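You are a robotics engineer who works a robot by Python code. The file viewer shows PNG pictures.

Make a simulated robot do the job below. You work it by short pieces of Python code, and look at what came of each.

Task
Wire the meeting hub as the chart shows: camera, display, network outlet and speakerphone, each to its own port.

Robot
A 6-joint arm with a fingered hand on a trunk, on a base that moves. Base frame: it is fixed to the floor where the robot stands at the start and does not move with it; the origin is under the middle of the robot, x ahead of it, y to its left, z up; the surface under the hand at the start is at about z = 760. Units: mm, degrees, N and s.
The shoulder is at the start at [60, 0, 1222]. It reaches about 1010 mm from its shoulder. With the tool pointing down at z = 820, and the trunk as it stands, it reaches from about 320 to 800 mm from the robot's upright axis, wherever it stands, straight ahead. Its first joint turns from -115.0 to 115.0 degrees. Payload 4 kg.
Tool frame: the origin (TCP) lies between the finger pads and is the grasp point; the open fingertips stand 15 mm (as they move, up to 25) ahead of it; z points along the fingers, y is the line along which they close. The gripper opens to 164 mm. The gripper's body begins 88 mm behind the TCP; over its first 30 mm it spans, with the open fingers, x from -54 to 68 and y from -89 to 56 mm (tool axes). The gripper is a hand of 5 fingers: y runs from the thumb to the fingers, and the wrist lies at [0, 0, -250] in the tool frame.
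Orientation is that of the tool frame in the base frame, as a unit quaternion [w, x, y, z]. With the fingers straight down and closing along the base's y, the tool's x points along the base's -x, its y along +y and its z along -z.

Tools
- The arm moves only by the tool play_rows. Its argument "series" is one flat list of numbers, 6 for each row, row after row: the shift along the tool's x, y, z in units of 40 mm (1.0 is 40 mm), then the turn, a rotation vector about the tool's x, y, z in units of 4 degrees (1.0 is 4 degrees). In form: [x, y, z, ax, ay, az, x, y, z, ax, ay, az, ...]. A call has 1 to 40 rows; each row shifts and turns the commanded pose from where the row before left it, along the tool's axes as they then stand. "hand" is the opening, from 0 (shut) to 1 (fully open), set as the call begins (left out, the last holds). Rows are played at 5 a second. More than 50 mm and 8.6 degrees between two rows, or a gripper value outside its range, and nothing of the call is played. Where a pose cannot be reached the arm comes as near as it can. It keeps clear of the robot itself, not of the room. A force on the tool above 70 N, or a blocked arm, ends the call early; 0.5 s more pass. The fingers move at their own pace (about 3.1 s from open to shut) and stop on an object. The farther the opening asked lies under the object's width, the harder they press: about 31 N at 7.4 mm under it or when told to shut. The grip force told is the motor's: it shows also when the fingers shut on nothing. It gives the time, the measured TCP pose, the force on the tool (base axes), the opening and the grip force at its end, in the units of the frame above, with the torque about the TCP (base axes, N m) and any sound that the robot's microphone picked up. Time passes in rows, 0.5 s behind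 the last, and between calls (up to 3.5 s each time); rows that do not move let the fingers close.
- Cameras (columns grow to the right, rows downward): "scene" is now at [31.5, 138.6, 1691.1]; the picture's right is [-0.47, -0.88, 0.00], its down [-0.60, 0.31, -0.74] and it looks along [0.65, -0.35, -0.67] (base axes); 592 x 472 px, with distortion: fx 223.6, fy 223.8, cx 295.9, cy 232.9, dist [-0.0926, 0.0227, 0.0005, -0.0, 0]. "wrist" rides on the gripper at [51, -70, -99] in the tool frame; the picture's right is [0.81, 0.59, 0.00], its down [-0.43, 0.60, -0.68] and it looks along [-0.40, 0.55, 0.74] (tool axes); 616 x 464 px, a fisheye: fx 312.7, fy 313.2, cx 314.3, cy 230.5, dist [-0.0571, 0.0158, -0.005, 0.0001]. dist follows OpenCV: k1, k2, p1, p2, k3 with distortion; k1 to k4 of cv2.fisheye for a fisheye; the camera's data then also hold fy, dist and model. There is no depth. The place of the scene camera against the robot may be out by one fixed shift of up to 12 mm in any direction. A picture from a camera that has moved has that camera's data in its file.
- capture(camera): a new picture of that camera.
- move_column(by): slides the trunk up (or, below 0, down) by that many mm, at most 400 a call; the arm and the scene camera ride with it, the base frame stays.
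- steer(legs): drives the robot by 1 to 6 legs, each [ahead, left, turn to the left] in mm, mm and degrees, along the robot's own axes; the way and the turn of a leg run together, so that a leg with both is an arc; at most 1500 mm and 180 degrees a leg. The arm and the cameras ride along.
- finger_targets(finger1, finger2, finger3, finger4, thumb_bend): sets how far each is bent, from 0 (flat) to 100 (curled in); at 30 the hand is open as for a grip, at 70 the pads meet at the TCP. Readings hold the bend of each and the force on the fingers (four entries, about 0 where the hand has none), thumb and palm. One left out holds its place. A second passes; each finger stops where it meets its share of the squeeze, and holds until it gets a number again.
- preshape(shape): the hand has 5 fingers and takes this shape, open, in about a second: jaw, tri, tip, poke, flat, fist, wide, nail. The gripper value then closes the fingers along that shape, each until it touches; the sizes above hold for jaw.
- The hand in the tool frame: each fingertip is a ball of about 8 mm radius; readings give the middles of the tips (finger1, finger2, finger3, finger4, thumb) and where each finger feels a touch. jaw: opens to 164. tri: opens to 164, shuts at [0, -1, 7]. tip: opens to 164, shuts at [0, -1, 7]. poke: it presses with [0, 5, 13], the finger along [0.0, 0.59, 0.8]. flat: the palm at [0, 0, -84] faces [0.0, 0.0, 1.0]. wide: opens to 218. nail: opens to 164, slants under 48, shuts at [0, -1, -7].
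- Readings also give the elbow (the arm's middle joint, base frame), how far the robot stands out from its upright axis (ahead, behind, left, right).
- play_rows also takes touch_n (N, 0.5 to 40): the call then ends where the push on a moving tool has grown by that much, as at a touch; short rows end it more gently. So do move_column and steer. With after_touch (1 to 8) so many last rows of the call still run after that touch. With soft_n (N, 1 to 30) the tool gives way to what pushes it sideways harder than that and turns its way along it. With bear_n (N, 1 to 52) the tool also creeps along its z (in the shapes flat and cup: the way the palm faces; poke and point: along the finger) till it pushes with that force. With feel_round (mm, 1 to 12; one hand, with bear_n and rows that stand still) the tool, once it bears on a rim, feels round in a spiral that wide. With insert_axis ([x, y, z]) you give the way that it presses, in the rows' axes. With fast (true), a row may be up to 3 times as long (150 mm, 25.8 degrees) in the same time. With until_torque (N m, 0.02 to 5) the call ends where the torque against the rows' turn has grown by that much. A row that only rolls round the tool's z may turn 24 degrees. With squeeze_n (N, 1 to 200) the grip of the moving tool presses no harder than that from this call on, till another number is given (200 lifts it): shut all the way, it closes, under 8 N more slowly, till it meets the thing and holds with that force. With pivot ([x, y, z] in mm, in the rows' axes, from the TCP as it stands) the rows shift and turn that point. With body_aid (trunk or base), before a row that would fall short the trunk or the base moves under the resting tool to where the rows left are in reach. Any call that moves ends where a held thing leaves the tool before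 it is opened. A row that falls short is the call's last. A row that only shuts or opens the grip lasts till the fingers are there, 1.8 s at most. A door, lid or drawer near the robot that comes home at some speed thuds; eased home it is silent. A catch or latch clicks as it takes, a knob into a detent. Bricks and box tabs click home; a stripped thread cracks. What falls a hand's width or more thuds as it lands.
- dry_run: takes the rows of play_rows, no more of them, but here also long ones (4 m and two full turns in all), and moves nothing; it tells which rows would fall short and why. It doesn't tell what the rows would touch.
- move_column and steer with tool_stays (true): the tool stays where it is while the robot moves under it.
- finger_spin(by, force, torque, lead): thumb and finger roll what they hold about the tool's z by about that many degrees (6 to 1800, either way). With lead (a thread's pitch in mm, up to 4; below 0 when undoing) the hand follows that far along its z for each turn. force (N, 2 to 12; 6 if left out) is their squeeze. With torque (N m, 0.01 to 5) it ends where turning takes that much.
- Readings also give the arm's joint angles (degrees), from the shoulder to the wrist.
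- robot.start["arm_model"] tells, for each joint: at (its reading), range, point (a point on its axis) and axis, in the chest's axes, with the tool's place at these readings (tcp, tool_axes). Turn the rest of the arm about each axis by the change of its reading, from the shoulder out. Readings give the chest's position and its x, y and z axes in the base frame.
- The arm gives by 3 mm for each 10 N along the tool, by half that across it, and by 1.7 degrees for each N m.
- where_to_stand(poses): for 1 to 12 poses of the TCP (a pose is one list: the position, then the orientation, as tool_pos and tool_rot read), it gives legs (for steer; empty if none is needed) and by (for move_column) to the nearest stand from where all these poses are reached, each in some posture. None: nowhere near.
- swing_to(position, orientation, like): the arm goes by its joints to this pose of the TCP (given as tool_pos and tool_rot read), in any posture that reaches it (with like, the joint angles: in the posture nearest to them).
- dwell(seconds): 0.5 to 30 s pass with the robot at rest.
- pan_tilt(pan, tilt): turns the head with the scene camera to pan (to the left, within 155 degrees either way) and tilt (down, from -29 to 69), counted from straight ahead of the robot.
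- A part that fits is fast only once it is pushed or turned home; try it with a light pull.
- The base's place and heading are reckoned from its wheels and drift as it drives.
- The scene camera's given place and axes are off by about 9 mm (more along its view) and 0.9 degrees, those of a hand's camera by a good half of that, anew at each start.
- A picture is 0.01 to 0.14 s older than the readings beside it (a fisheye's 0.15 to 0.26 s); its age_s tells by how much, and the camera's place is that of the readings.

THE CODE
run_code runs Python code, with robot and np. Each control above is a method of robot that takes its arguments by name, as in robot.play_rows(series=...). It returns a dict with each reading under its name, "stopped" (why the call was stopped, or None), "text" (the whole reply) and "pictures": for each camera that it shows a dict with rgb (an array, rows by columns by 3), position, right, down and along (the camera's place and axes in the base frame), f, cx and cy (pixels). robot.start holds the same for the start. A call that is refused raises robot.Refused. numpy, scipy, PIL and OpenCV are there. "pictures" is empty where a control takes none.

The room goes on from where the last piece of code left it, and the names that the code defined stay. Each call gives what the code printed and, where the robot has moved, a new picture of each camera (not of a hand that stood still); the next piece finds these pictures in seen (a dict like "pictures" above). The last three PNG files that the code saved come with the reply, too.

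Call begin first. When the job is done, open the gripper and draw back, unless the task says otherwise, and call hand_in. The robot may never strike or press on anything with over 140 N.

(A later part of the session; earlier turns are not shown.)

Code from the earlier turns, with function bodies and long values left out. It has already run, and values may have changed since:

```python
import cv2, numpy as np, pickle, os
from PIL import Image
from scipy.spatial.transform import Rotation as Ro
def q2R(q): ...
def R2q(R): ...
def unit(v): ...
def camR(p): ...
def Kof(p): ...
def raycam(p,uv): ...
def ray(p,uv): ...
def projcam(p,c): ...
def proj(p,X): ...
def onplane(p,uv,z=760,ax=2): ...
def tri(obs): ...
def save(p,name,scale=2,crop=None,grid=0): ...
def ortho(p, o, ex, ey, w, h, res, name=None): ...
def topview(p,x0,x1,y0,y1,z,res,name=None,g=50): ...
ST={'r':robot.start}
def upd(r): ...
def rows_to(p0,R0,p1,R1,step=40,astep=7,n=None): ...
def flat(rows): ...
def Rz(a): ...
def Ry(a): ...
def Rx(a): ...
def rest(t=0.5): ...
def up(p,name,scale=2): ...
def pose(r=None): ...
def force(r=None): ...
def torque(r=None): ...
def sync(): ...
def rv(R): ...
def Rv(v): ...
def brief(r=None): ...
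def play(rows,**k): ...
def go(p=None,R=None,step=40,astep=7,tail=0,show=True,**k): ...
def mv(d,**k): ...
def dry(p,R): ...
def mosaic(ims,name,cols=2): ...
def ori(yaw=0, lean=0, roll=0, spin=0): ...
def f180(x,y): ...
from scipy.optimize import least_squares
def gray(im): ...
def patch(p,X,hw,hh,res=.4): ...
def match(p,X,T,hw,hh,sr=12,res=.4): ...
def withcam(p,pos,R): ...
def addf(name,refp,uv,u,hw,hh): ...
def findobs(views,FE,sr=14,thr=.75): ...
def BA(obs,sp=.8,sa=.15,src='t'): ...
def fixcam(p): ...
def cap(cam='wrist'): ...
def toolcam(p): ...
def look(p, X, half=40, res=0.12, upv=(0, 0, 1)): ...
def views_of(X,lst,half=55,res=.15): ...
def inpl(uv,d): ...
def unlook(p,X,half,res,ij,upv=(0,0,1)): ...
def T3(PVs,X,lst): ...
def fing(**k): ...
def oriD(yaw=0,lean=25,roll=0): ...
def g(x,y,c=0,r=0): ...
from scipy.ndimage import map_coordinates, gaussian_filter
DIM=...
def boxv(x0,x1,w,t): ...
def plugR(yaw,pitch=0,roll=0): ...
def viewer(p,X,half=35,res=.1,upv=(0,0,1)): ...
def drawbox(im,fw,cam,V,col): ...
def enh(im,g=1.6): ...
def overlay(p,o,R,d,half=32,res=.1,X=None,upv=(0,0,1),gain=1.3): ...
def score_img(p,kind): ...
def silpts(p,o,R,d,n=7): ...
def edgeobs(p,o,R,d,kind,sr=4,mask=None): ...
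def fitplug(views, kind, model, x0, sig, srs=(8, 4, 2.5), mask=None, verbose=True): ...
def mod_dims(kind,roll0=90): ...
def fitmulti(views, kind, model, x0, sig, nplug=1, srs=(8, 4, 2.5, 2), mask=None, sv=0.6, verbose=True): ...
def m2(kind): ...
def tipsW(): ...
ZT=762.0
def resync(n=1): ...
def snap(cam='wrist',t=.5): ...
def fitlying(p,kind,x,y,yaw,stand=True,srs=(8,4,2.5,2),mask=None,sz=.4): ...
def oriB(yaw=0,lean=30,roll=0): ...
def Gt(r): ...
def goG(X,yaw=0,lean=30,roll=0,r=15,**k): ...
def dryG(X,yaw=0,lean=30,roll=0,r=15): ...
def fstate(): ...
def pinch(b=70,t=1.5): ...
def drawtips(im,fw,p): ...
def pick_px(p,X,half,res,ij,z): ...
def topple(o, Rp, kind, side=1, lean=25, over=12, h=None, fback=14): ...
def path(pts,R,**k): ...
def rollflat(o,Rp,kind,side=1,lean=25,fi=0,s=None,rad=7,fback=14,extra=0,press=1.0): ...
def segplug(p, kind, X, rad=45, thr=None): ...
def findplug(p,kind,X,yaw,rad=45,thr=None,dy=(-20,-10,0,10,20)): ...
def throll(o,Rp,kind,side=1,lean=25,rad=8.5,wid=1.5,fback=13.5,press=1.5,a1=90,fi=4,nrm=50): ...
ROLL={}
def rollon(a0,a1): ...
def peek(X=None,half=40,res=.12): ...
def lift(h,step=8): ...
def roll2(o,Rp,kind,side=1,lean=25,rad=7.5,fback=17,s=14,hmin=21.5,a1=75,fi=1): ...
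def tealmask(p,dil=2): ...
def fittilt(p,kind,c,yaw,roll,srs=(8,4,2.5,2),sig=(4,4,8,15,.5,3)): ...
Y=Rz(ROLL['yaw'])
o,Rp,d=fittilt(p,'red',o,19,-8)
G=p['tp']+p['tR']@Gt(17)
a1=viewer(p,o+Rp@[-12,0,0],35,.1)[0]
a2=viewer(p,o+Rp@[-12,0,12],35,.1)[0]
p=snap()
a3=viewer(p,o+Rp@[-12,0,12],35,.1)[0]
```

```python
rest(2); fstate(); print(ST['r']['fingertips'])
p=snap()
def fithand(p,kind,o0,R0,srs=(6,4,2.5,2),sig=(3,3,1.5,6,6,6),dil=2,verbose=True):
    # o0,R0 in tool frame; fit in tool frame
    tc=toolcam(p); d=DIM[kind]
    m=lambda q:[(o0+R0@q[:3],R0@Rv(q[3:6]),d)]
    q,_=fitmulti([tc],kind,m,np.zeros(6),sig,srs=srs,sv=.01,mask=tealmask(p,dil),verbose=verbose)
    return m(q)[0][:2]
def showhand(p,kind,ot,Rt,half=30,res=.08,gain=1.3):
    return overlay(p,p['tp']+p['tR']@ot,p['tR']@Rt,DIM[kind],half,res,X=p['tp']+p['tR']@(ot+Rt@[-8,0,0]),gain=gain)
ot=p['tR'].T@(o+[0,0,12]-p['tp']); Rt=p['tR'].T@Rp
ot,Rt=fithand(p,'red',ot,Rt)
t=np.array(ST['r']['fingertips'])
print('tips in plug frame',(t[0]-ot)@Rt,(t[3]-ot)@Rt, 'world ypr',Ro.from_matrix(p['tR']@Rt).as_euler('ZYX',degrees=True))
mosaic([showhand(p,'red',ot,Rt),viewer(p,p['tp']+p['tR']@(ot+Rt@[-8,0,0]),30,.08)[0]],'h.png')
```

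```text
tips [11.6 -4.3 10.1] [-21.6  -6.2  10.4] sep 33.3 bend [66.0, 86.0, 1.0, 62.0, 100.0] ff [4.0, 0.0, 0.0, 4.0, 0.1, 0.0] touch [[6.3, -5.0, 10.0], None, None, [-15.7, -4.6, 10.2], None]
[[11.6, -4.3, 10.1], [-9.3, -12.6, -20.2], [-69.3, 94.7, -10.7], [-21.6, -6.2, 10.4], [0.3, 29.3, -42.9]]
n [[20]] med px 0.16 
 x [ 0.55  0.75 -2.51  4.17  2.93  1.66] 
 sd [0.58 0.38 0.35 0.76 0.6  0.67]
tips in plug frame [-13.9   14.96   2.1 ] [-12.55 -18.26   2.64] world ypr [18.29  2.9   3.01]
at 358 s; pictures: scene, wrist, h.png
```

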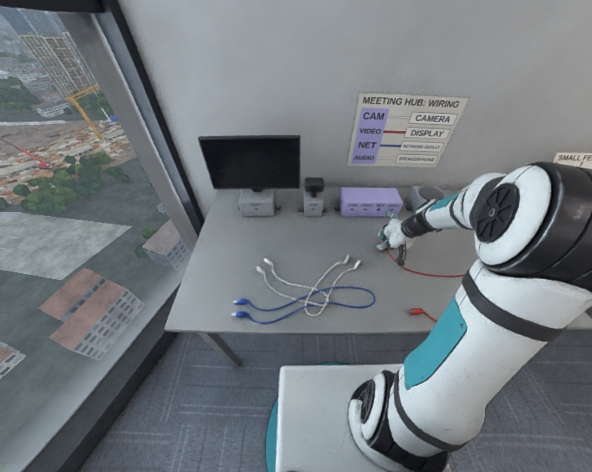

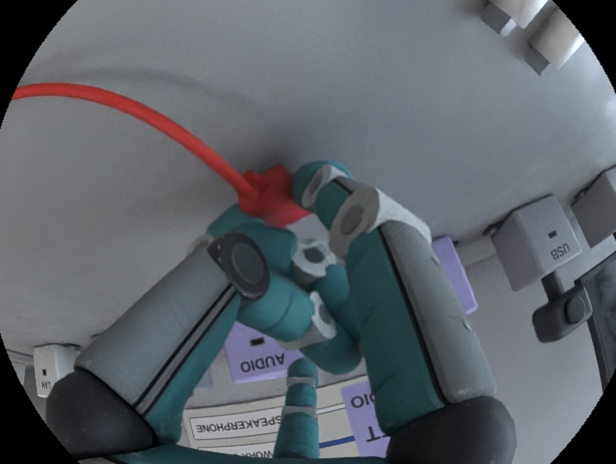

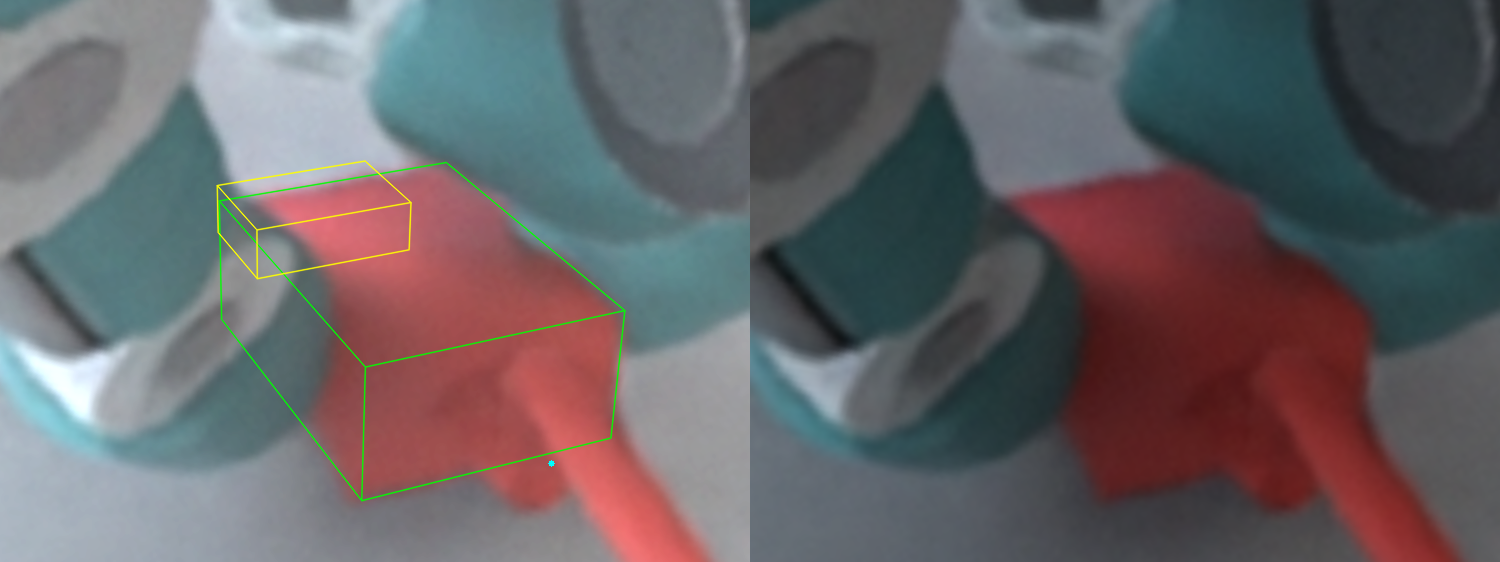

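```python
lib10=r'''
def fitmulti(views,kind,model,x0,sig,srs=(8,4,2.5,2),mask=None,sv=.6,verbose=True,extra=None):
    nv=len(views); n=len(x0); x0=np.r_[np.array(x0,float),np.zeros(3*nv)]; sig=np.r_[np.array(sig,float),np.full(3*nv,sv)]; x=x0.copy()
    def cams(x): return [dict(p,position=p['position']+x[n+3*i:n+3*i+3]) for i,p in enumerate(views)]
    for sr in srs:
        ob=[[edgeobs(p,o,R,d,kind,sr,mask) for p in cams(x)] for o,R,d in model(x[:n])]
        def res(x):
            r=[]; cs=cams(x); M=model(x[:n])
            for (o,R,d),obp in zip(M,ob):
                V=o+boxv(-d['L'],0,d['W'],d['T'])@R.T
                for p,os_ in zip(cs,obp):
                    if not os_: continue
                    q=proj(p,[V[w[0]]+(V[w[1]]-V[w[0]])*w[2] for w in os_])
                    e=np.sum((q-np.array([w[3] for w in os_]))*np.array([w[4] for w in os_]),1)/.5
                    c=max(1.2,sr/2); r.append(np.sign(e)*c*np.sqrt(np.log1p((e/c)**2)))
            if extra: r.append(np.atleast_1d(extra(*M[0][:2])))
            return np.concatenate(r+[(x-x0)/sig])
        s=least_squares(res,x); x=s.x
    if verbose: print('n',[[len(b) for b in a] for a in ob],'med px',round(np.median(abs(s.fun[:-len(x)]))*.5,2),'x',x[:n],'sd',np.sqrt(np.diag(np.linalg.pinv(s.jac.T@s.jac)))[:n])
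    return x[:n],cams(x)
def fithand(p,kind,o0,R0,srs=(6,4,2.5,2),sig=(3,3,3,6,6,6),dil=2,verbose=True,slat=.25):
    tc=toolcam(p); d=DIM[kind]; t=np.array(p['read']['fingertips']); mid=(t[0]+t[3])/2
    m=lambda q:[(o0+R0@q[:3],R0@Rv(q[3:6]),d)]
    q,_=fitmulti([tc],kind,m,np.zeros(6),sig,srs=srs,sv=.01,mask=tealmask(p,dil),verbose=verbose,extra=lambda o,R:((mid-o)@R)[1]/slat)
    o,R=m(q)[0][:2]
    if verbose: print(' tips in plug frame',(t[0]-o)@R,(t[3]-o)@R,'world yaw,pitch(down+),roll',Ro.from_matrix(p['tR']@R).as_euler('ZYX',degrees=True),'front',p['tp']+p['tR']@o)
    return o,R
H={}
def goP(X,Rw=np.eye(3),**k):
    R=Rw@H['R'].T; return go(np.array(X,float)-R@H['o'],R,**k)
def dryP(X,Rw=np.eye(3)):
    R=Rw@H['R'].T; return dry(np.array(X,float)-R@H['o'],R)
def plugW():
    p,R=pose(); return p+R@H['o'],R@H['R']
def refit(p,**k):
    H['o'],H['R']=fithand(p,H['kind'],H['o'],H['R'],**k); return showhand(p,H['kind'],H['o'],H['R'])
'''
open('lib10.py','w').write(lib10); exec(lib10)
PORT={'CAM':np.array([883.5,142.7,804.6]),'VIDEO':np.array([883.4,86.6,804.6]),'NET':np.array([883.2,30.5,804.6]),'AUDIO':np.array([883.0,-25.2,804.6]),
      'camera':np.array([884,299.5,804.6]),'display':np.array([882,527.5,805]),'speaker':np.array([882.5,-201.5,804.6]),'lan':np.array([882,-415,804.6])}
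H.update(kind='red',o=ot,R=Rt); refit(p)
mv([0,0,25],step=8,show=False)
X=PORT['VIDEO']+[-35,0,0]
print(dryP(X))
goP(X+[-30,0,0],step=12,astep=4); goP(X,step=8,touch_n=3)
p=snap(); fstate(); a=refit(p); Image.fromarray(a).save('h.png'); up(p,'a.png')
```

```text
n [[20]] med px 0.22 x [ 2.2  -1.52 -1.14 -0.06 -1.47  0.08] sd [0.4  0.34 0.24 0.98 0.58 0.94]
 tips in plug frame [-15.99  16.5    3.67] [-14.67 -16.72   4.14] world yaw,pitch(down+),roll [18.3   1.43  2.95] front [732.11  55.11 775.49]
every row is in reach

t 362.0 pos [803.1  89.8 820.6] dcmd [ 0.3 -2.2  0.8] [0.1 0.3 0.1] F [ 0.3 -0.4  0.1] w 48.2 J [ 12  18   0 110  11  26 -26]  []
t 363.6 pos [832.2  89.7 819.7] dcmd [-0.6 -2.3 -0.1] [0.1 0.1 0. ] F [ 0.1 -0.2  0.1] w 47.9 J [ 11  22   0 104  10  28 -25]  []
tips [11.6 -4.3 10.1] [-21.6  -6.2  10.4] sep 33.3 bend [66.0, 87.0, 1.0, 62.0, 100.0] ff [3.9, 0.0, 0.1, 3.8, 0.0, 0.0] touch [[5.4, -4.8, 10.2], None, None, [-16.0, -4.3, 9.3], None]
n [[23]] med px 0.2 x [-0.17  0.59  0.4   1.76 -1.1   1.89] sd [0.37 0.27 0.23 0.93 0.59 0.81]
 tips in plug frame [-15.22  16.52   3.07] [-14.98 -16.7    4.55] world yaw,pitch(down+),roll [ 2.15 -0.82  1.77] front [847.39  85.1  804.74]
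at 364 s; pictures: scene, wrist, h.png, a.png
```

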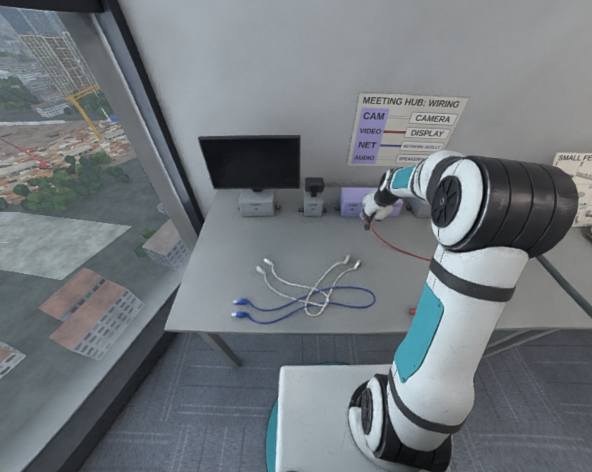

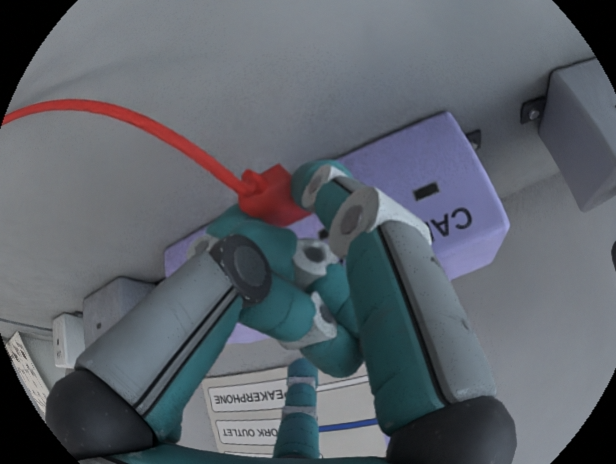

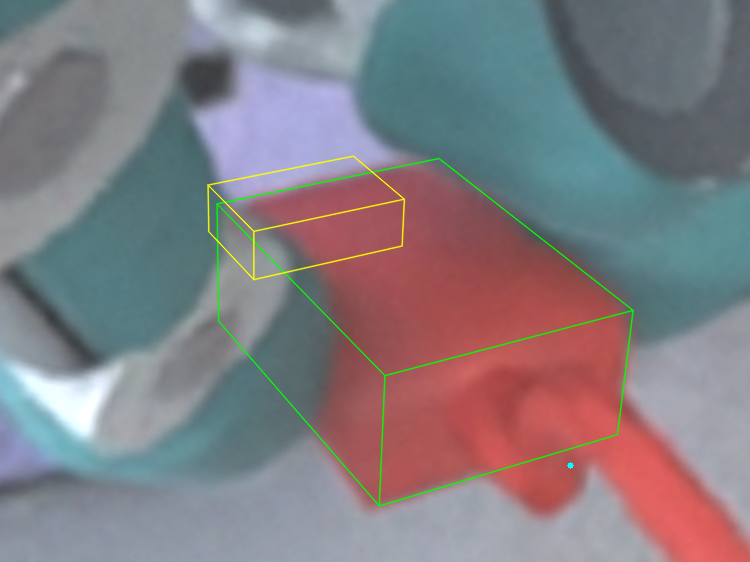

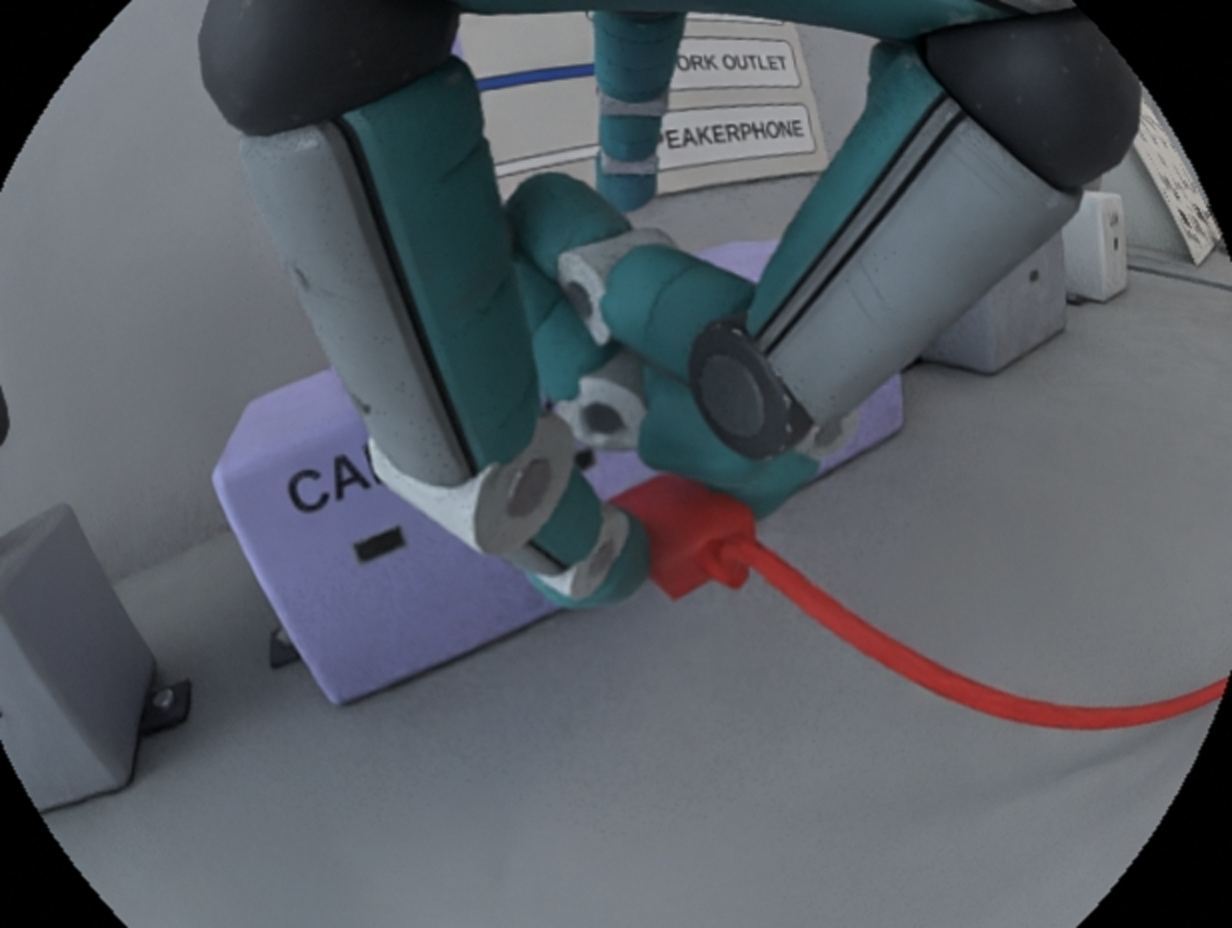

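```python
PSZ={'CAM':(13.5,6),'VIDEO':(15.5,6),'NET':(13.3,9.5),'AUDIO':(13.5,6),'camera':(13.5,6),'display':(15.5,6),'speaker':(13.5,6),'lan':(13.3,9.5)}
def faceview(p,name,hw=40,hh=25,res=.08,plug=True,dv=0):
    X=PORT[name]; o=np.array([X[0],X[1]+hw+dv,X[2]+hh]); im=enh(ortho(p,o,[0,-1,0],[0,0,-1],2*hw,2*hh,res),1.3)
    px=lambda Y:(int(round((o[1]-Y[1])/res)),int(round((o[2]-Y[2])/res)))
    for k,Y in PORT.items():
        w,h=PSZ[k]; cv2.rectangle(im,px(Y+[0,w/2,h/2]),px(Y-[0,w/2,h/2]),(0,255,0),1)
    if plug:
        d=DIM[H['kind']]; oo=p['tp']+p['tR']@H['o']; R=p['tR']@H['R']
        V=oo+np.array([[d['tl'],a*d['tw']/2,b*d['tt']/2] for a,b in((1,1),(1,-1),(-1,-1),(-1,1))])@R.T
        cv2.polylines(im,[np.array([px(v) for v in V])],True,(255,255,0),1)
        def fw(Y):
            Y=np.array(Y).reshape(-1,3)-p['position']; Y=p['position']+Y*((X[0]-p['position'][0])/Y[:,0])[:,None]
            return np.c_[(o[1]-Y[:,1])/res,(o[2]-Y[:,2])/res]
        drawbox(im,fw,p['position'],oo+boxv(0,d['tl'],d['tw'],d['tt'])@R.T,(255,128,0))
        drawbox(im,fw,p['position'],oo+boxv(-d['L'],0,d['W'],d['T'])@R.T,(0,255,255))
        print('tip end centre rel. port',(V.mean(0)-X).round(2))
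    return im
goP(PORT['VIDEO']+[-20,0,0],step=4,touch_n=2)
p=snap(); a=refit(p)
Image.fromarray(faceview(p,'VIDEO',60,25,.075,dv=22)).save('a.png')
```

```text
t 365.6 pos [850.4  92.7 819.6] dcmd [2.  0.3 0.1] [-0.  -0.3  0.1] F [-0.1  0.4  0. ] w 48.0 J [  9  24   0 101   3  29 -16]  []
n [[22]] med px 0.21 x [ 0.18  0.23 -0.1   0.18 -0.22  0.9 ] sd [0.35 0.3  0.23 0.93 0.58 0.87]
 tips in plug frame [-15.14  16.54   3.18] [-15.41 -16.68   4.76] world yaw,pitch(down+),roll [ 0.99 -0.54  0.17] front [866.    87.14 804.38]
tip end centre rel. port [-8.1   0.7  -0.13]
at 366 s; pictures: scene, wrist, a.png
```

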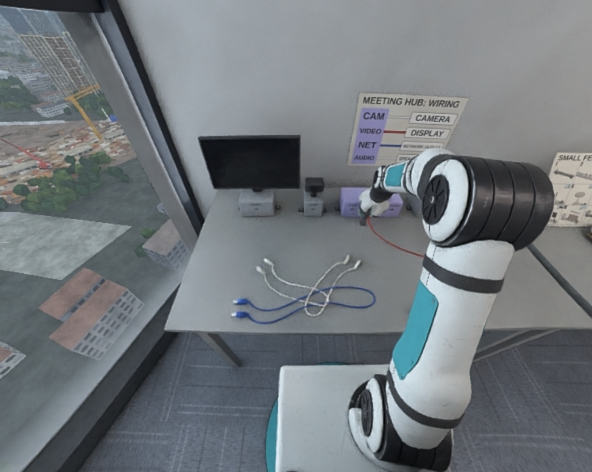

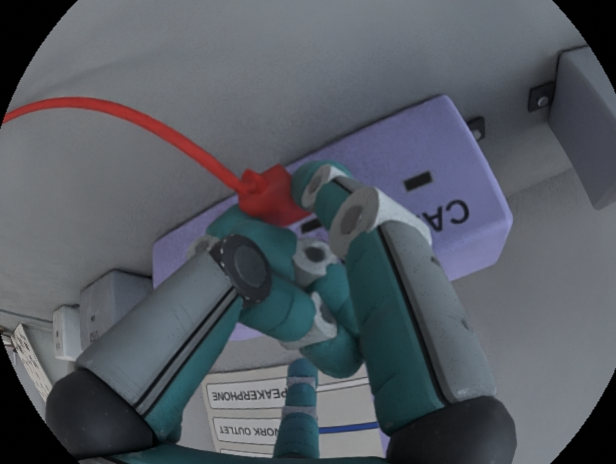

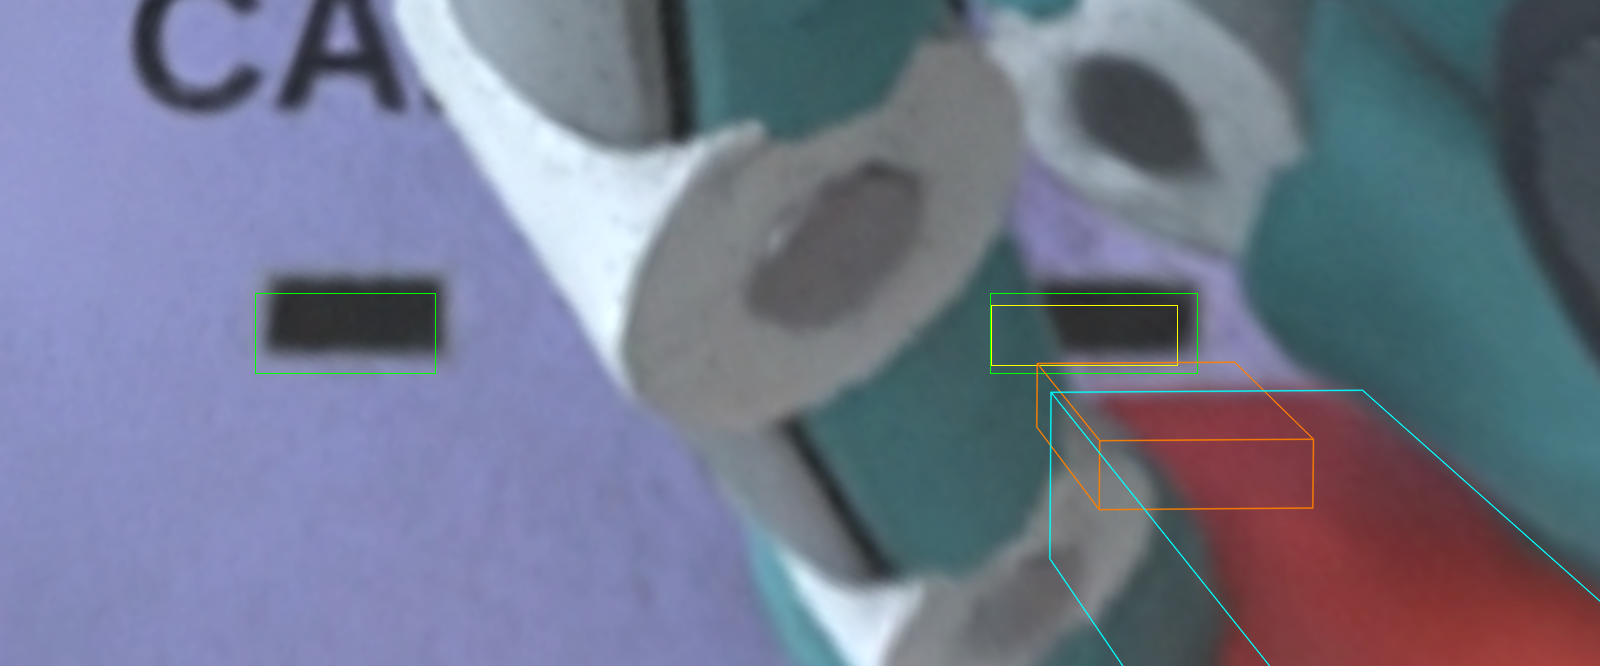

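```python
lib11=r'''
def portfix(p,names=None,sp=.8,verbose=True,srs=(2.5,1.2)):
    # returns shift of the ports as seen in this picture's frame (add to PORT)
    G=gaussian_filter(gray(p['rgb']),.4); tm=tealmask(p,1); rgb=p['rgb'].astype(float); x=np.zeros(3)
    for sr in srs:
        ob=[]
        for k,X in PORT.items():
            if names and k not in names: continue
            if np.linalg.norm(X-p['position'])>260: continue
            w,h=PSZ[k]; E=[]
            for t in np.linspace(-.36,.36,7): E+=[((0,t*w,h/2),(0,0,1)),((0,t*w,-h/2),(0,0,-1))]
            for t in (-.22,0,.22): E+=[((0,w/2,t*h),(0,1,0)),((0,-w/2,t*h),(0,-1,0))]
            for e,n in E:
                e=X+np.array(e); n=np.array(n,float); s=np.arange(-sr-1,sr+1.01,.05)
                uv=proj(p,e+x+np.outer(s,n))
                if uv.min()<3 or uv[:,0].max()>612 or uv[:,1].max()>460: continue
                pr=map_coordinates(G,[uv[:,1],uv[:,0]],order=1); g=pr[40:]-pr[:-40]; i=np.argmax(gaussian_filter(g,4))
                if i in(0,len(g)-1) or g[i]<25: continue
                a,b=uv[i],uv[i+40]; ia=(int(round(a[1])),int(round(a[0]))); ib=(int(round(b[1])),int(round(b[0])))
                if tm[ia] or tm[ib] or pr[i]>75 or np.ptp(rgb[ia])>22 or rgb[ib][0]-rgb[ib][2]>18: continue
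                mid=(pr[i]+pr[i+40])/2; j=i+np.argmin(abs(pr[i:i+41]-mid))
                ob.append((k,e,n,ray(p,uv[j])[0]))
        if not ob: print('no port edges'); return np.zeros(3)
        def res(x):
            r=[]
            for k,e,n,d in ob:
                Y=p['position']+d*(e[0]+x[0]-p['position'][0])/d[0]; v=(Y-e-x)@n/.25; r.append(np.sign(v)*1.5*np.sqrt(np.log1p((v/1.5)**2)))
            return np.r_[r,x/sp]
        s=least_squares(res,x); x=s.x
    if verbose:
        from collections import Counter
        print('port shift',x,'sd',np.sqrt(np.diag(np.linalg.inv(s.jac.T@s.jac))),dict(Counter((o[0],'v' if o[2][1] else 'h') for o in ob)),'med',round(np.median(abs(s.fun[:-3]))*.25,2))
    return x
def tiperr(p,name,sh):
    d=DIM[H['kind']]; oo=p['tp']+p['tR']@H['o']; R=p['tR']@H['R']
    return oo+R@[d['tl'],0,0]-PORT[name]-sh, R
def shifted(p,sh): return dict(p,position=p['position']-sh,tp=p['tp']-sh)
def align(name,gap=4,n=3,tol=.35,fit=True):
    for i in range(n):
        p=snap()
        if fit: refit(p,verbose=False,srs=(2.5,2),sig=(1,1,1,2,2,2))
        sh=portfix(p); e,R=tiperr(p,name,sh); ang=Ro.from_matrix(R).as_euler('ZYX',degrees=True)
        print(' tip err',e.round(2),'ypr',ang.round(1))
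        if (max(abs(e[1:]))<tol and abs(e[0]+gap)<1.2 and max(abs(ang))<1.5) or i==n-1: break
        goP(PORT[name]+sh-[gap+DIM[H['kind']]['tl'],0,0],step=2,astep=1,show=False)
    return p,sh,e
'''
open('lib11.py','w').write(lib11); exec(lib11)
p,sh,e=align('VIDEO',gap=5,n=4)
Image.fromarray(faceview(shifted(p,sh),'VIDEO',60,25,.075,dv=22)).save('a.png')
```

```text
port shift [ 1.3  -0.75  0.62] sd [0.32 0.11 0.17] {('CAM', 'h'): 14, ('CAM', 'v'): 6, ('VIDEO', 'h'): 11, ('VIDEO', 'v'): 3} med 0.14
 tip err [-9.64  0.43 -0.51] ypr [-1.1 -0.6 -1.2]
port shift [ 1.21 -0.33  0.39] sd [0.35 0.1  0.2 ] {('CAM', 'h'): 14, ('CAM', 'v'): 6, ('VIDEO', 'h'): 6, ('VIDEO', 'v'): 2} med 0.16
 tip err [-5.06  0.28  0.68] ypr [ 0.7 -0.   0.4]
port shift [ 1.02 -0.42 -0.21] sd [0.31 0.1  0.18] {('CAM', 'h'): 14, ('CAM', 'v'): 6, ('VIDEO', 'h'): 7, ('VIDEO', 'v'): 3, ('NET', 'h'): 1} med 0.14
 tip err [-5.53  0.62 -0.06] ypr [ 1.1 -0.1  0.2]
port shift [ 1.29 -0.18  1.51] sd [0.35 0.1  0.2 ] {('CAM', 'h'): 14, ('CAM', 'v'): 6, ('VIDEO', 'h'): 6, ('VIDEO', 'v'): 2} med 0.14
 tip err [-4.07  0.45  0.1 ] ypr [0.8 0.  0. ]
tip end centre rel. port [-4.07  0.45  0.1 ]
at 370 s; pictures: scene, wrist, a.png
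```

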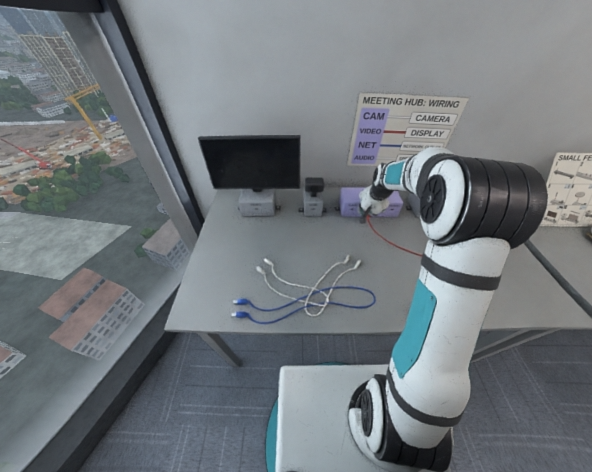

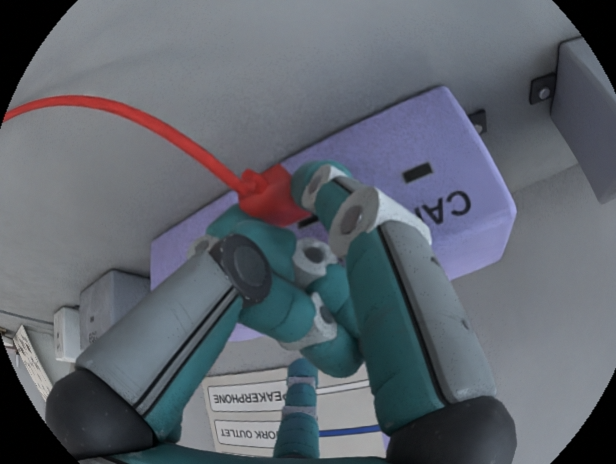

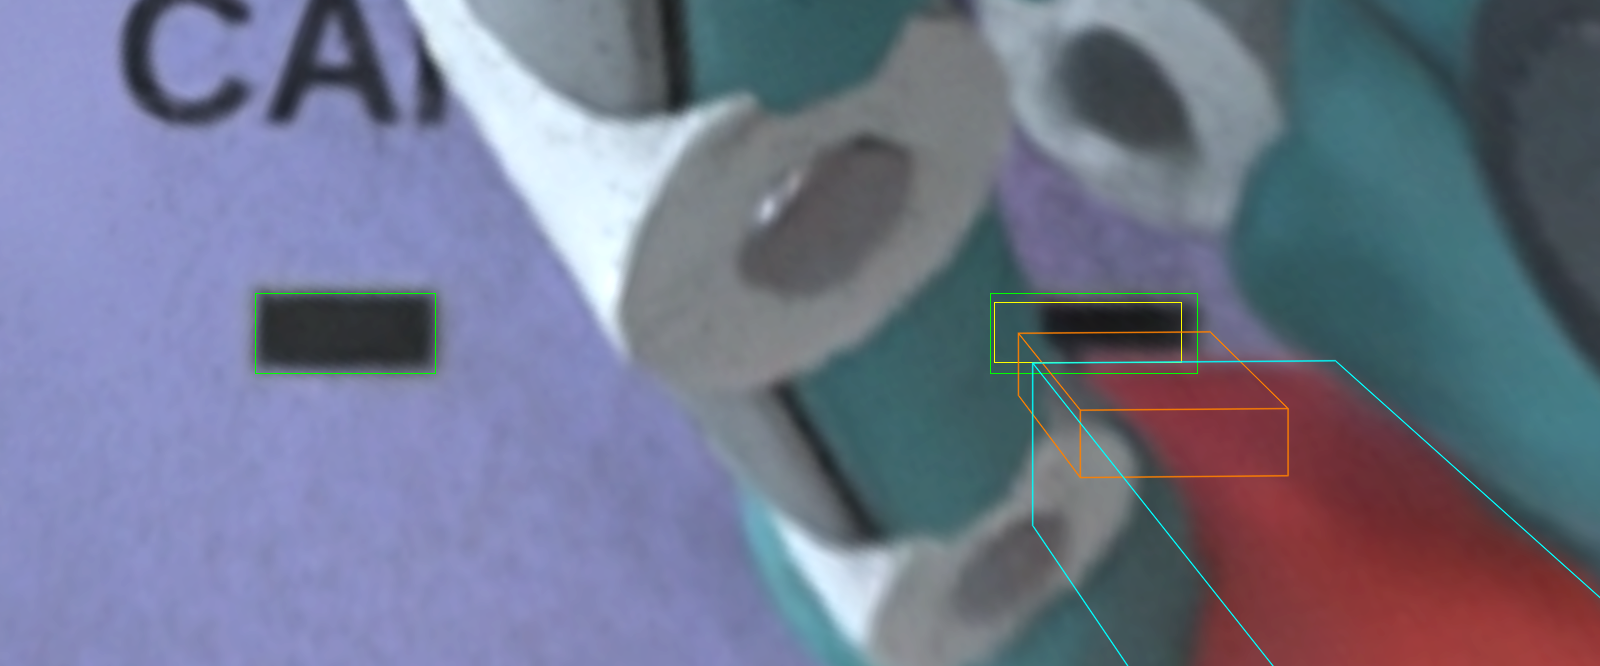

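```python
def status(name,fit=True,t=.6):
    r=rest(t); p=cap()
    if fit: refit(p,verbose=False,srs=(4,2.5,2),sig=(2,1,1,3,3,3))
    sh=portfix(p,verbose=False); e,R=tiperr(p,name,sh); tp=np.array(r['fingertips'])
    print('tip',e.round(1),'ypr',Ro.from_matrix(R).as_euler('ZYX',degrees=True).round(1),'F',force().round(1),'ff',r['finger forces'][0],r['finger forces'][3],'tips',tp[0],tp[3],'tcp',(p['tp']-sh).round(1))
    return p,sh,e
def sounds(r):
    s=[l for l in r['text'].split('\n') if any(w in l.lower() for w in('sound','heard','click','thud','microphone'))]
    if s: print('   SOUND',s)
_upd=upd
def upd(r):
    if 'text' in r: sounds(r)
    return _upd(r)
mv([0,-.4,0],show=False)
for i in range(7):
    mv([2,0,0],step=1,show=False); p,sh,e=status('VIDEO')
    if force()[0]<-2.5: break
Image.fromarray(faceview(shifted(p,sh),'VIDEO',60,25,.075,dv=22)).save('a.png')
```

```text
tip [-3.4 -0.8  0.4] ypr [-1.8 -0.4 -0.7] F [ 0.1  0.2 -0.1] ff 3.9 3.9 tips [11.6 -4.3 10.1] [-21.6  -6.2  10.4] tcp [855.9  92.3 819.8]
tip [-1.6 -1.7  1. ] ypr [-2.2 -0.  -0.5] F [ 0.  -0.1 -0.3] ff 4.0 3.9 tips [11.6 -4.3 10.1] [-21.6  -6.2  10.4] tcp [857.7  91.6 820.6]
tip [ 1.9 -0.7 -0.3] ypr [ 0.  -1.   0.7] F [-0.8  0.1  0. ] ff 4.0 4.0 tips [10.9 -3.4  9.4] [-22.1  -6.9   9.6] tcp [860.6  92.  819.4]
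tip [ 0.9 -1.3 -0.1] ypr [-2.8  0.5  0.9] F [-2.4  0.5  0.5] ff 4.4 4.5 tips [11.6 -5.  10.4] [-21.   -7.9   9.4] tcp [862.   91.9 819.9]
tip [ 1.3 -1.6 -0.4] ypr [0.1 2.8 5.4] F [-0.9  0.1 -0.1] ff 3.2 3.2 tips [ 6.9 -4.3  9.1] [-19.3  -8.2   8.9] tcp [865.1  91.6 819.7]
tip [ 2.4 -1.1 -1.2] ypr [1.7 3.7 5.9] F [-2.5  0.4  0.5] ff 3.6 3.5 tips [ 5.5 -4.9  8.9] [-20.3  -8.4   9. ] tcp [866.3  92.4 820.1]
tip [ 2.4 -0.4 -2.5] ypr [4.6 5.5 5.8] F [-2.5  0.7  0.5] ff 3.9 3.7 tips [ 5.1 -4.   8.8] [-20.3  -8.4   9. ] tcp [868.1  92.4 819.7]
tip end centre rel. port [ 2.43 -0.37 -2.46]
at 380 s; pictures: scene, wrist, a.png
```

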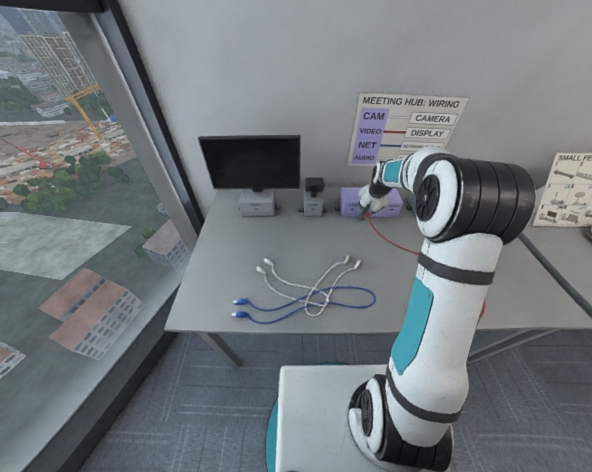

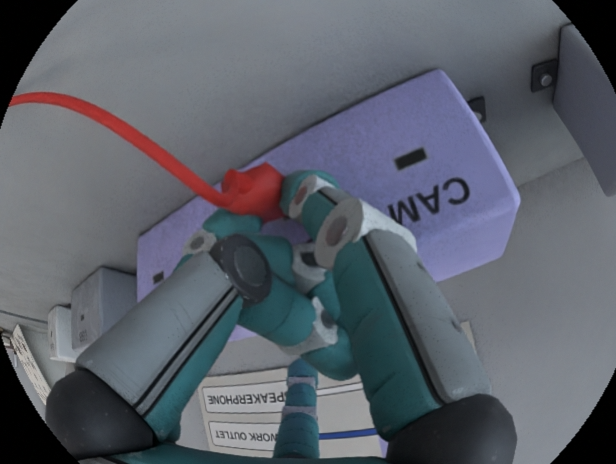

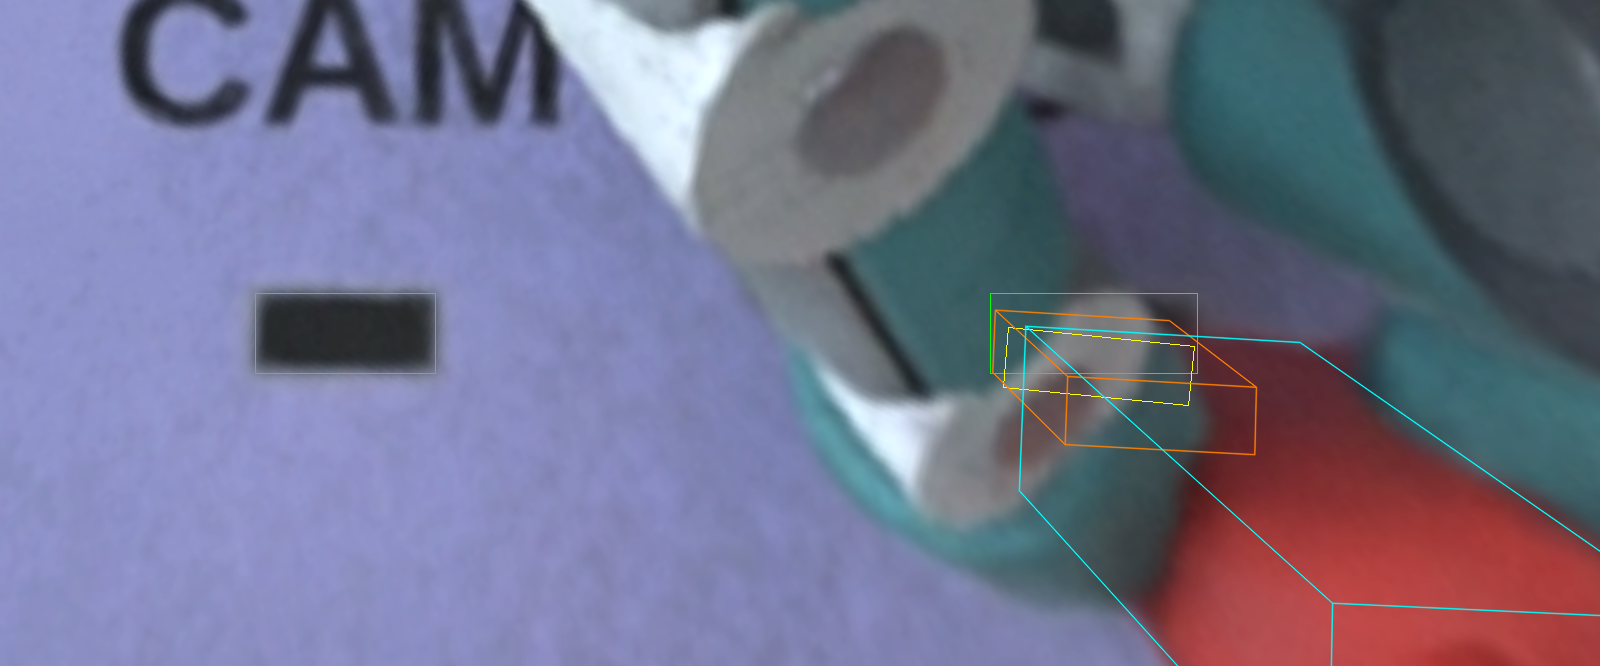

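```python
fstate(); print(ST['r']['fingertips'])
Xc=p['tp']+p['tR']@(H['o']+H['R']@[-12,0,0])
im,fw,_=viewer(p,Xc,35,.08); im2=im.copy(); drawtips(im2,fw,p)
mosaic([enh(im),showhand(p,'red',H['o'],H['R'],35,.08)],'h.png')
t=np.array(ST['r']['fingertips']); print((t[0]-H['o'])@H['R'],(t[3]-H['o'])@H['R'],[(np.array(x)-H['o'])@H['R'] for x in ST['r']['touch'] if x is not None])
```

```text
tips [ 5.1 -4.   8.8] [-20.3  -8.4   9. ] sep 25.8 bend [69.0, 90.0, 1.0, 62.0, 100.0] ff [3.9, 0.0, 0.0, 3.7, 0.0, 0.1] touch [[2.9, -5.5, 8.2], None, None, [-18.1, -8.5, 9.6], None]
[[5.1, -4.0, 8.8], [-10.1, -14.2, -26.1], [-69.3, 94.7, -10.7], [-20.3, -8.4, 9.0], [-0.4, 30.0, -45.1]]
[-8.28 12.49  4.71] [-13.13 -12.76   6.57] [array([-9.97, 10.36,  4.83]), array([-12.82, -10.69,   5.64])]
at 380 s; pictures: h.png
```

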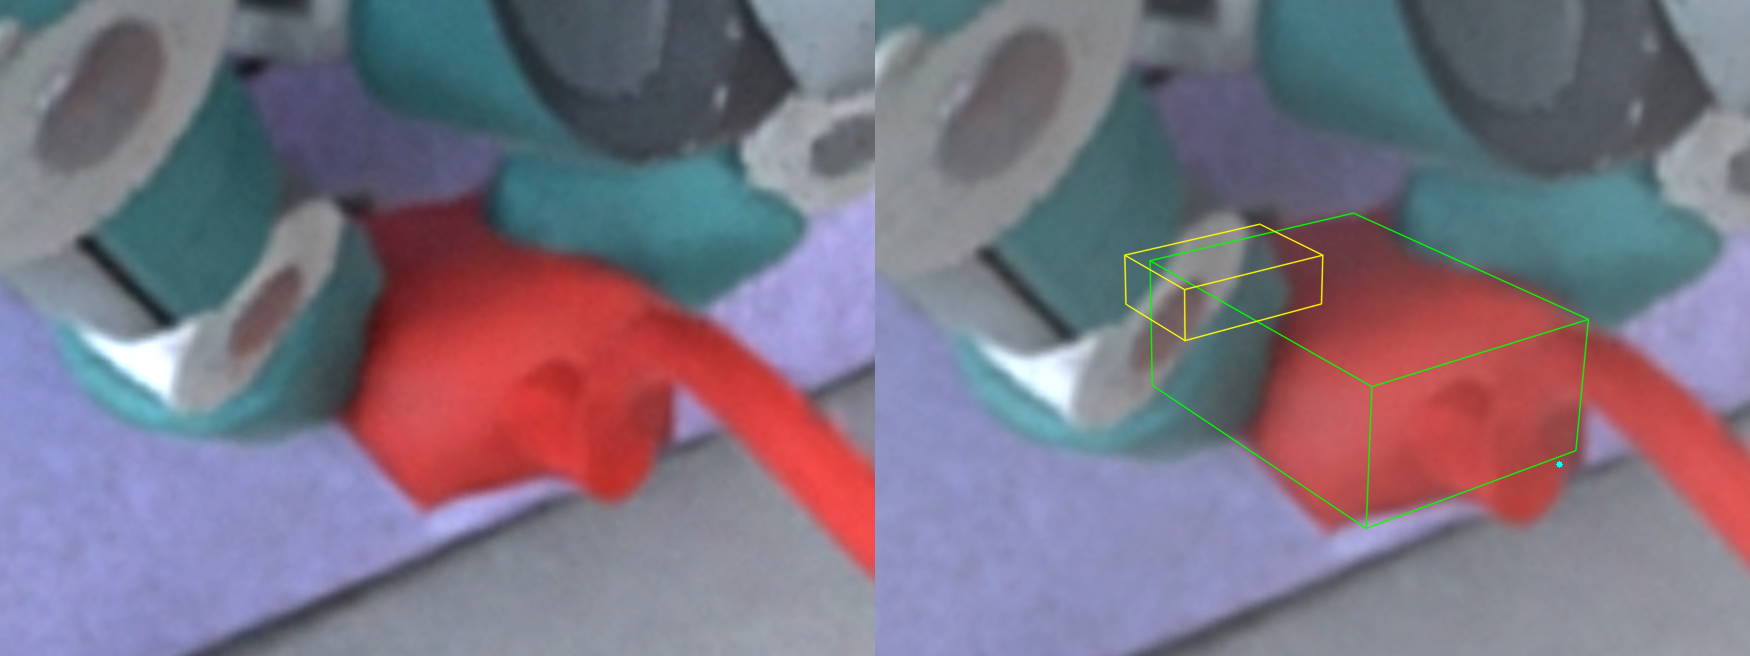

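```python
def multifit(p,kind,o,R,yaws=(-20,-10,0,10),pitches=(-10,0,10,20),rolls=(0,),slat=.25):
    out=[]; tc=toolcam(p); tm=tealmask(p,2); d=DIM[kind]
    for y in yaws:
        for pt in pitches:
            for ro in rolls:
                R1=R@Rz(y)@Ry(pt)@Rx(ro); o1=o+R@[-14,0,0]+R1@[14,0,0]
                o2,R2=fithand(p,kind,o1,R1,verbose=False,sig=(4,4,4,10,10,10),slat=slat)
                ob=edgeobs(tc,o2,R2,d,kind,1.0,tm); out.append((sum(min(w[5],45) for w in ob),len(ob),o2,R2))
    out.sort(key=lambda a:-a[0]); return out
out=multifit(p,'red',H['o'],H['R'],slat=1)
t=np.array(ST['r']['fingertips'])
for sc,n,o2,R2 in out[:4]: print(round(sc),n,Ro.from_matrix(p['tR']@R2).as_euler('ZYX',degrees=True),p['tp']+p['tR']@(o2+R2@[9.3,0,0])-PORT['VIDEO']-sh,(t[0]-o2)@R2,(t[3]-o2)@R2)
mosaic([showhand(p,'red',a[2],a[3],30,.09) for a in out[:2]],'h.png')
```

```text
732 19 [-17.23  21.    -7.65] [-2.03 -9.9  -9.96] [-13.6   14.09   9.35] [ -8.95 -11.2    7.52]
602 16 [-12.39  16.58  -2.66] [-0.91 -7.51 -7.41] [-11.5   13.83   7.56] [ -8.81 -11.8    6.94]
482 15 [-6.91  6.39  4.3 ] [-1.01 -3.45 -0.22] [-7.13 12.03  2.66] [ -6.83 -13.69   4.41]
480 15 [-6.46  6.66  3.99] [-0.84 -3.29 -0.45] [-7.23 11.97  2.87] [ -7.13 -13.76   4.47]
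at 380 s; pictures: h.png
```

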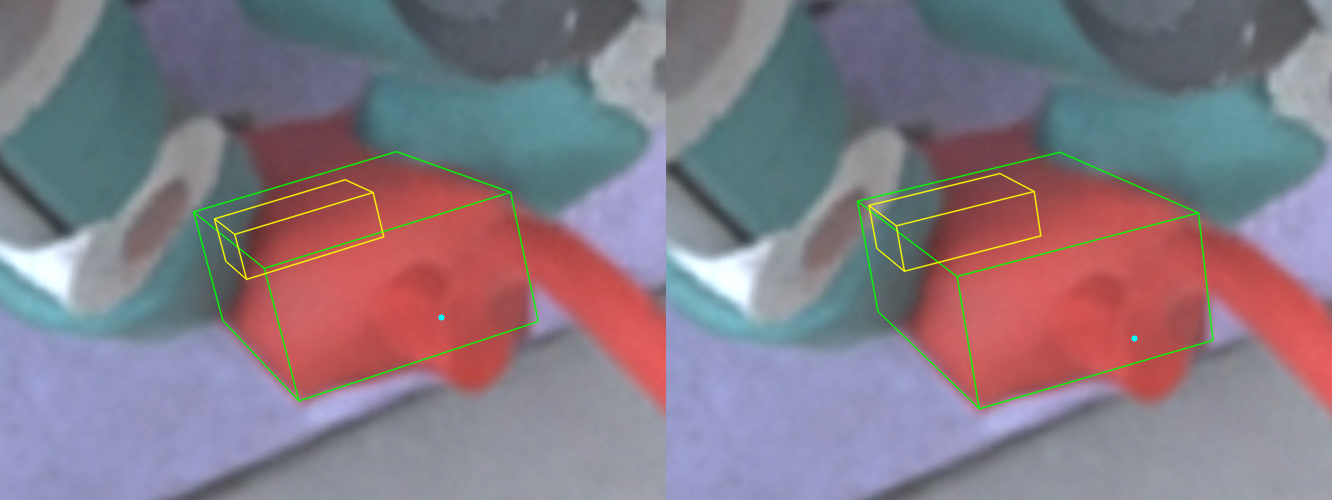

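```python
H['o'],H['R']=out[2][2],out[2][3]
for i in range(3):
    mv([-3,0,0],step=1,show=False); r=rest(1); fstate(); print('   F',force().round(1))
p=snap()
out=multifit(p,'red',H['o'],H['R'],yaws=(-8,0,8),pitches=(-8,0,8),slat=.7)
t=np.array(ST['r']['fingertips'])
for sc,n,o2,R2 in out[:3]: print(round(sc),n,Ro.from_matrix(p['tR']@R2).as_euler('ZYX',degrees=True),p['tp']+p['tR']@(o2+R2@[9.3,0,0])-PORT['VIDEO'],(t[0]-o2)@R2,(t[3]-o2)@R2)
a=out[0]; Xc=p['tp']+p['tR']@(a[2]+a[3]@[-8,0,0]); im,fw,_=viewer(p,Xc,30,.07); im=enh(im); drawtips(im,fw,p)
mosaic([im,showhand(p,'red',a[2],a[3],30,.07)],'h.png')
```

```text
tips [ 5.1 -4.   8.8] [-21.2  -8.4   8.6] sep 26.7 bend [69.0, 90.0, 1.0, 62.0, 100.0] ff [3.4, 0.1, 0.0, 3.4, 0.1, 0.0] touch [[3.2, -3.8, 8.8], None, None, [-17.6, -7.3, 9.6], None]
   F [-0.4  0.   0. ]
tips [ 5.  -3.9  8.9] [-21.2  -8.4   8.6] sep 26.6 bend [69.0, 90.0, 1.0, 62.0, 100.0] ff [3.3, 0.1, 0.0, 3.4, 0.1, 0.0] touch [[3.3, -3.8, 8.6], None, None, [-17.7, -7.2, 8.7], None]
   F [ 0.2 -0.3 -0.2]
tips [ 5.  -3.9  8.9] [-21.2  -8.4   8.6] sep 26.6 bend [69.0, 89.0, 1.0, 62.0, 100.0] ff [3.4, 0.0, 0.0, 3.3, 0.0, 0.1] touch [[2.9, -4.1, 8.8], None, None, [-18.5, -6.6, 8.9], None]
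   F [-0.2 -0.  -0.4]
615 17 [-13.1   16.85  -1.46] [-9.58 -7.45 -5.68] [-9.74 13.96  6.23] [ -6.98 -12.48   6.66]
467 17 [5.13 3.24 5.4 ] [-4.51  0.07 -0.07] [-7.99 11.91  3.45] [-13.44 -14.     5.85]
452 16 [6.23 4.96 6.86] [-4.71  0.42 -1.1 ] [-7.83 12.01  3.68] [-13.77 -13.75   6.52]
at 387 s; pictures: scene, wrist, h.png
```

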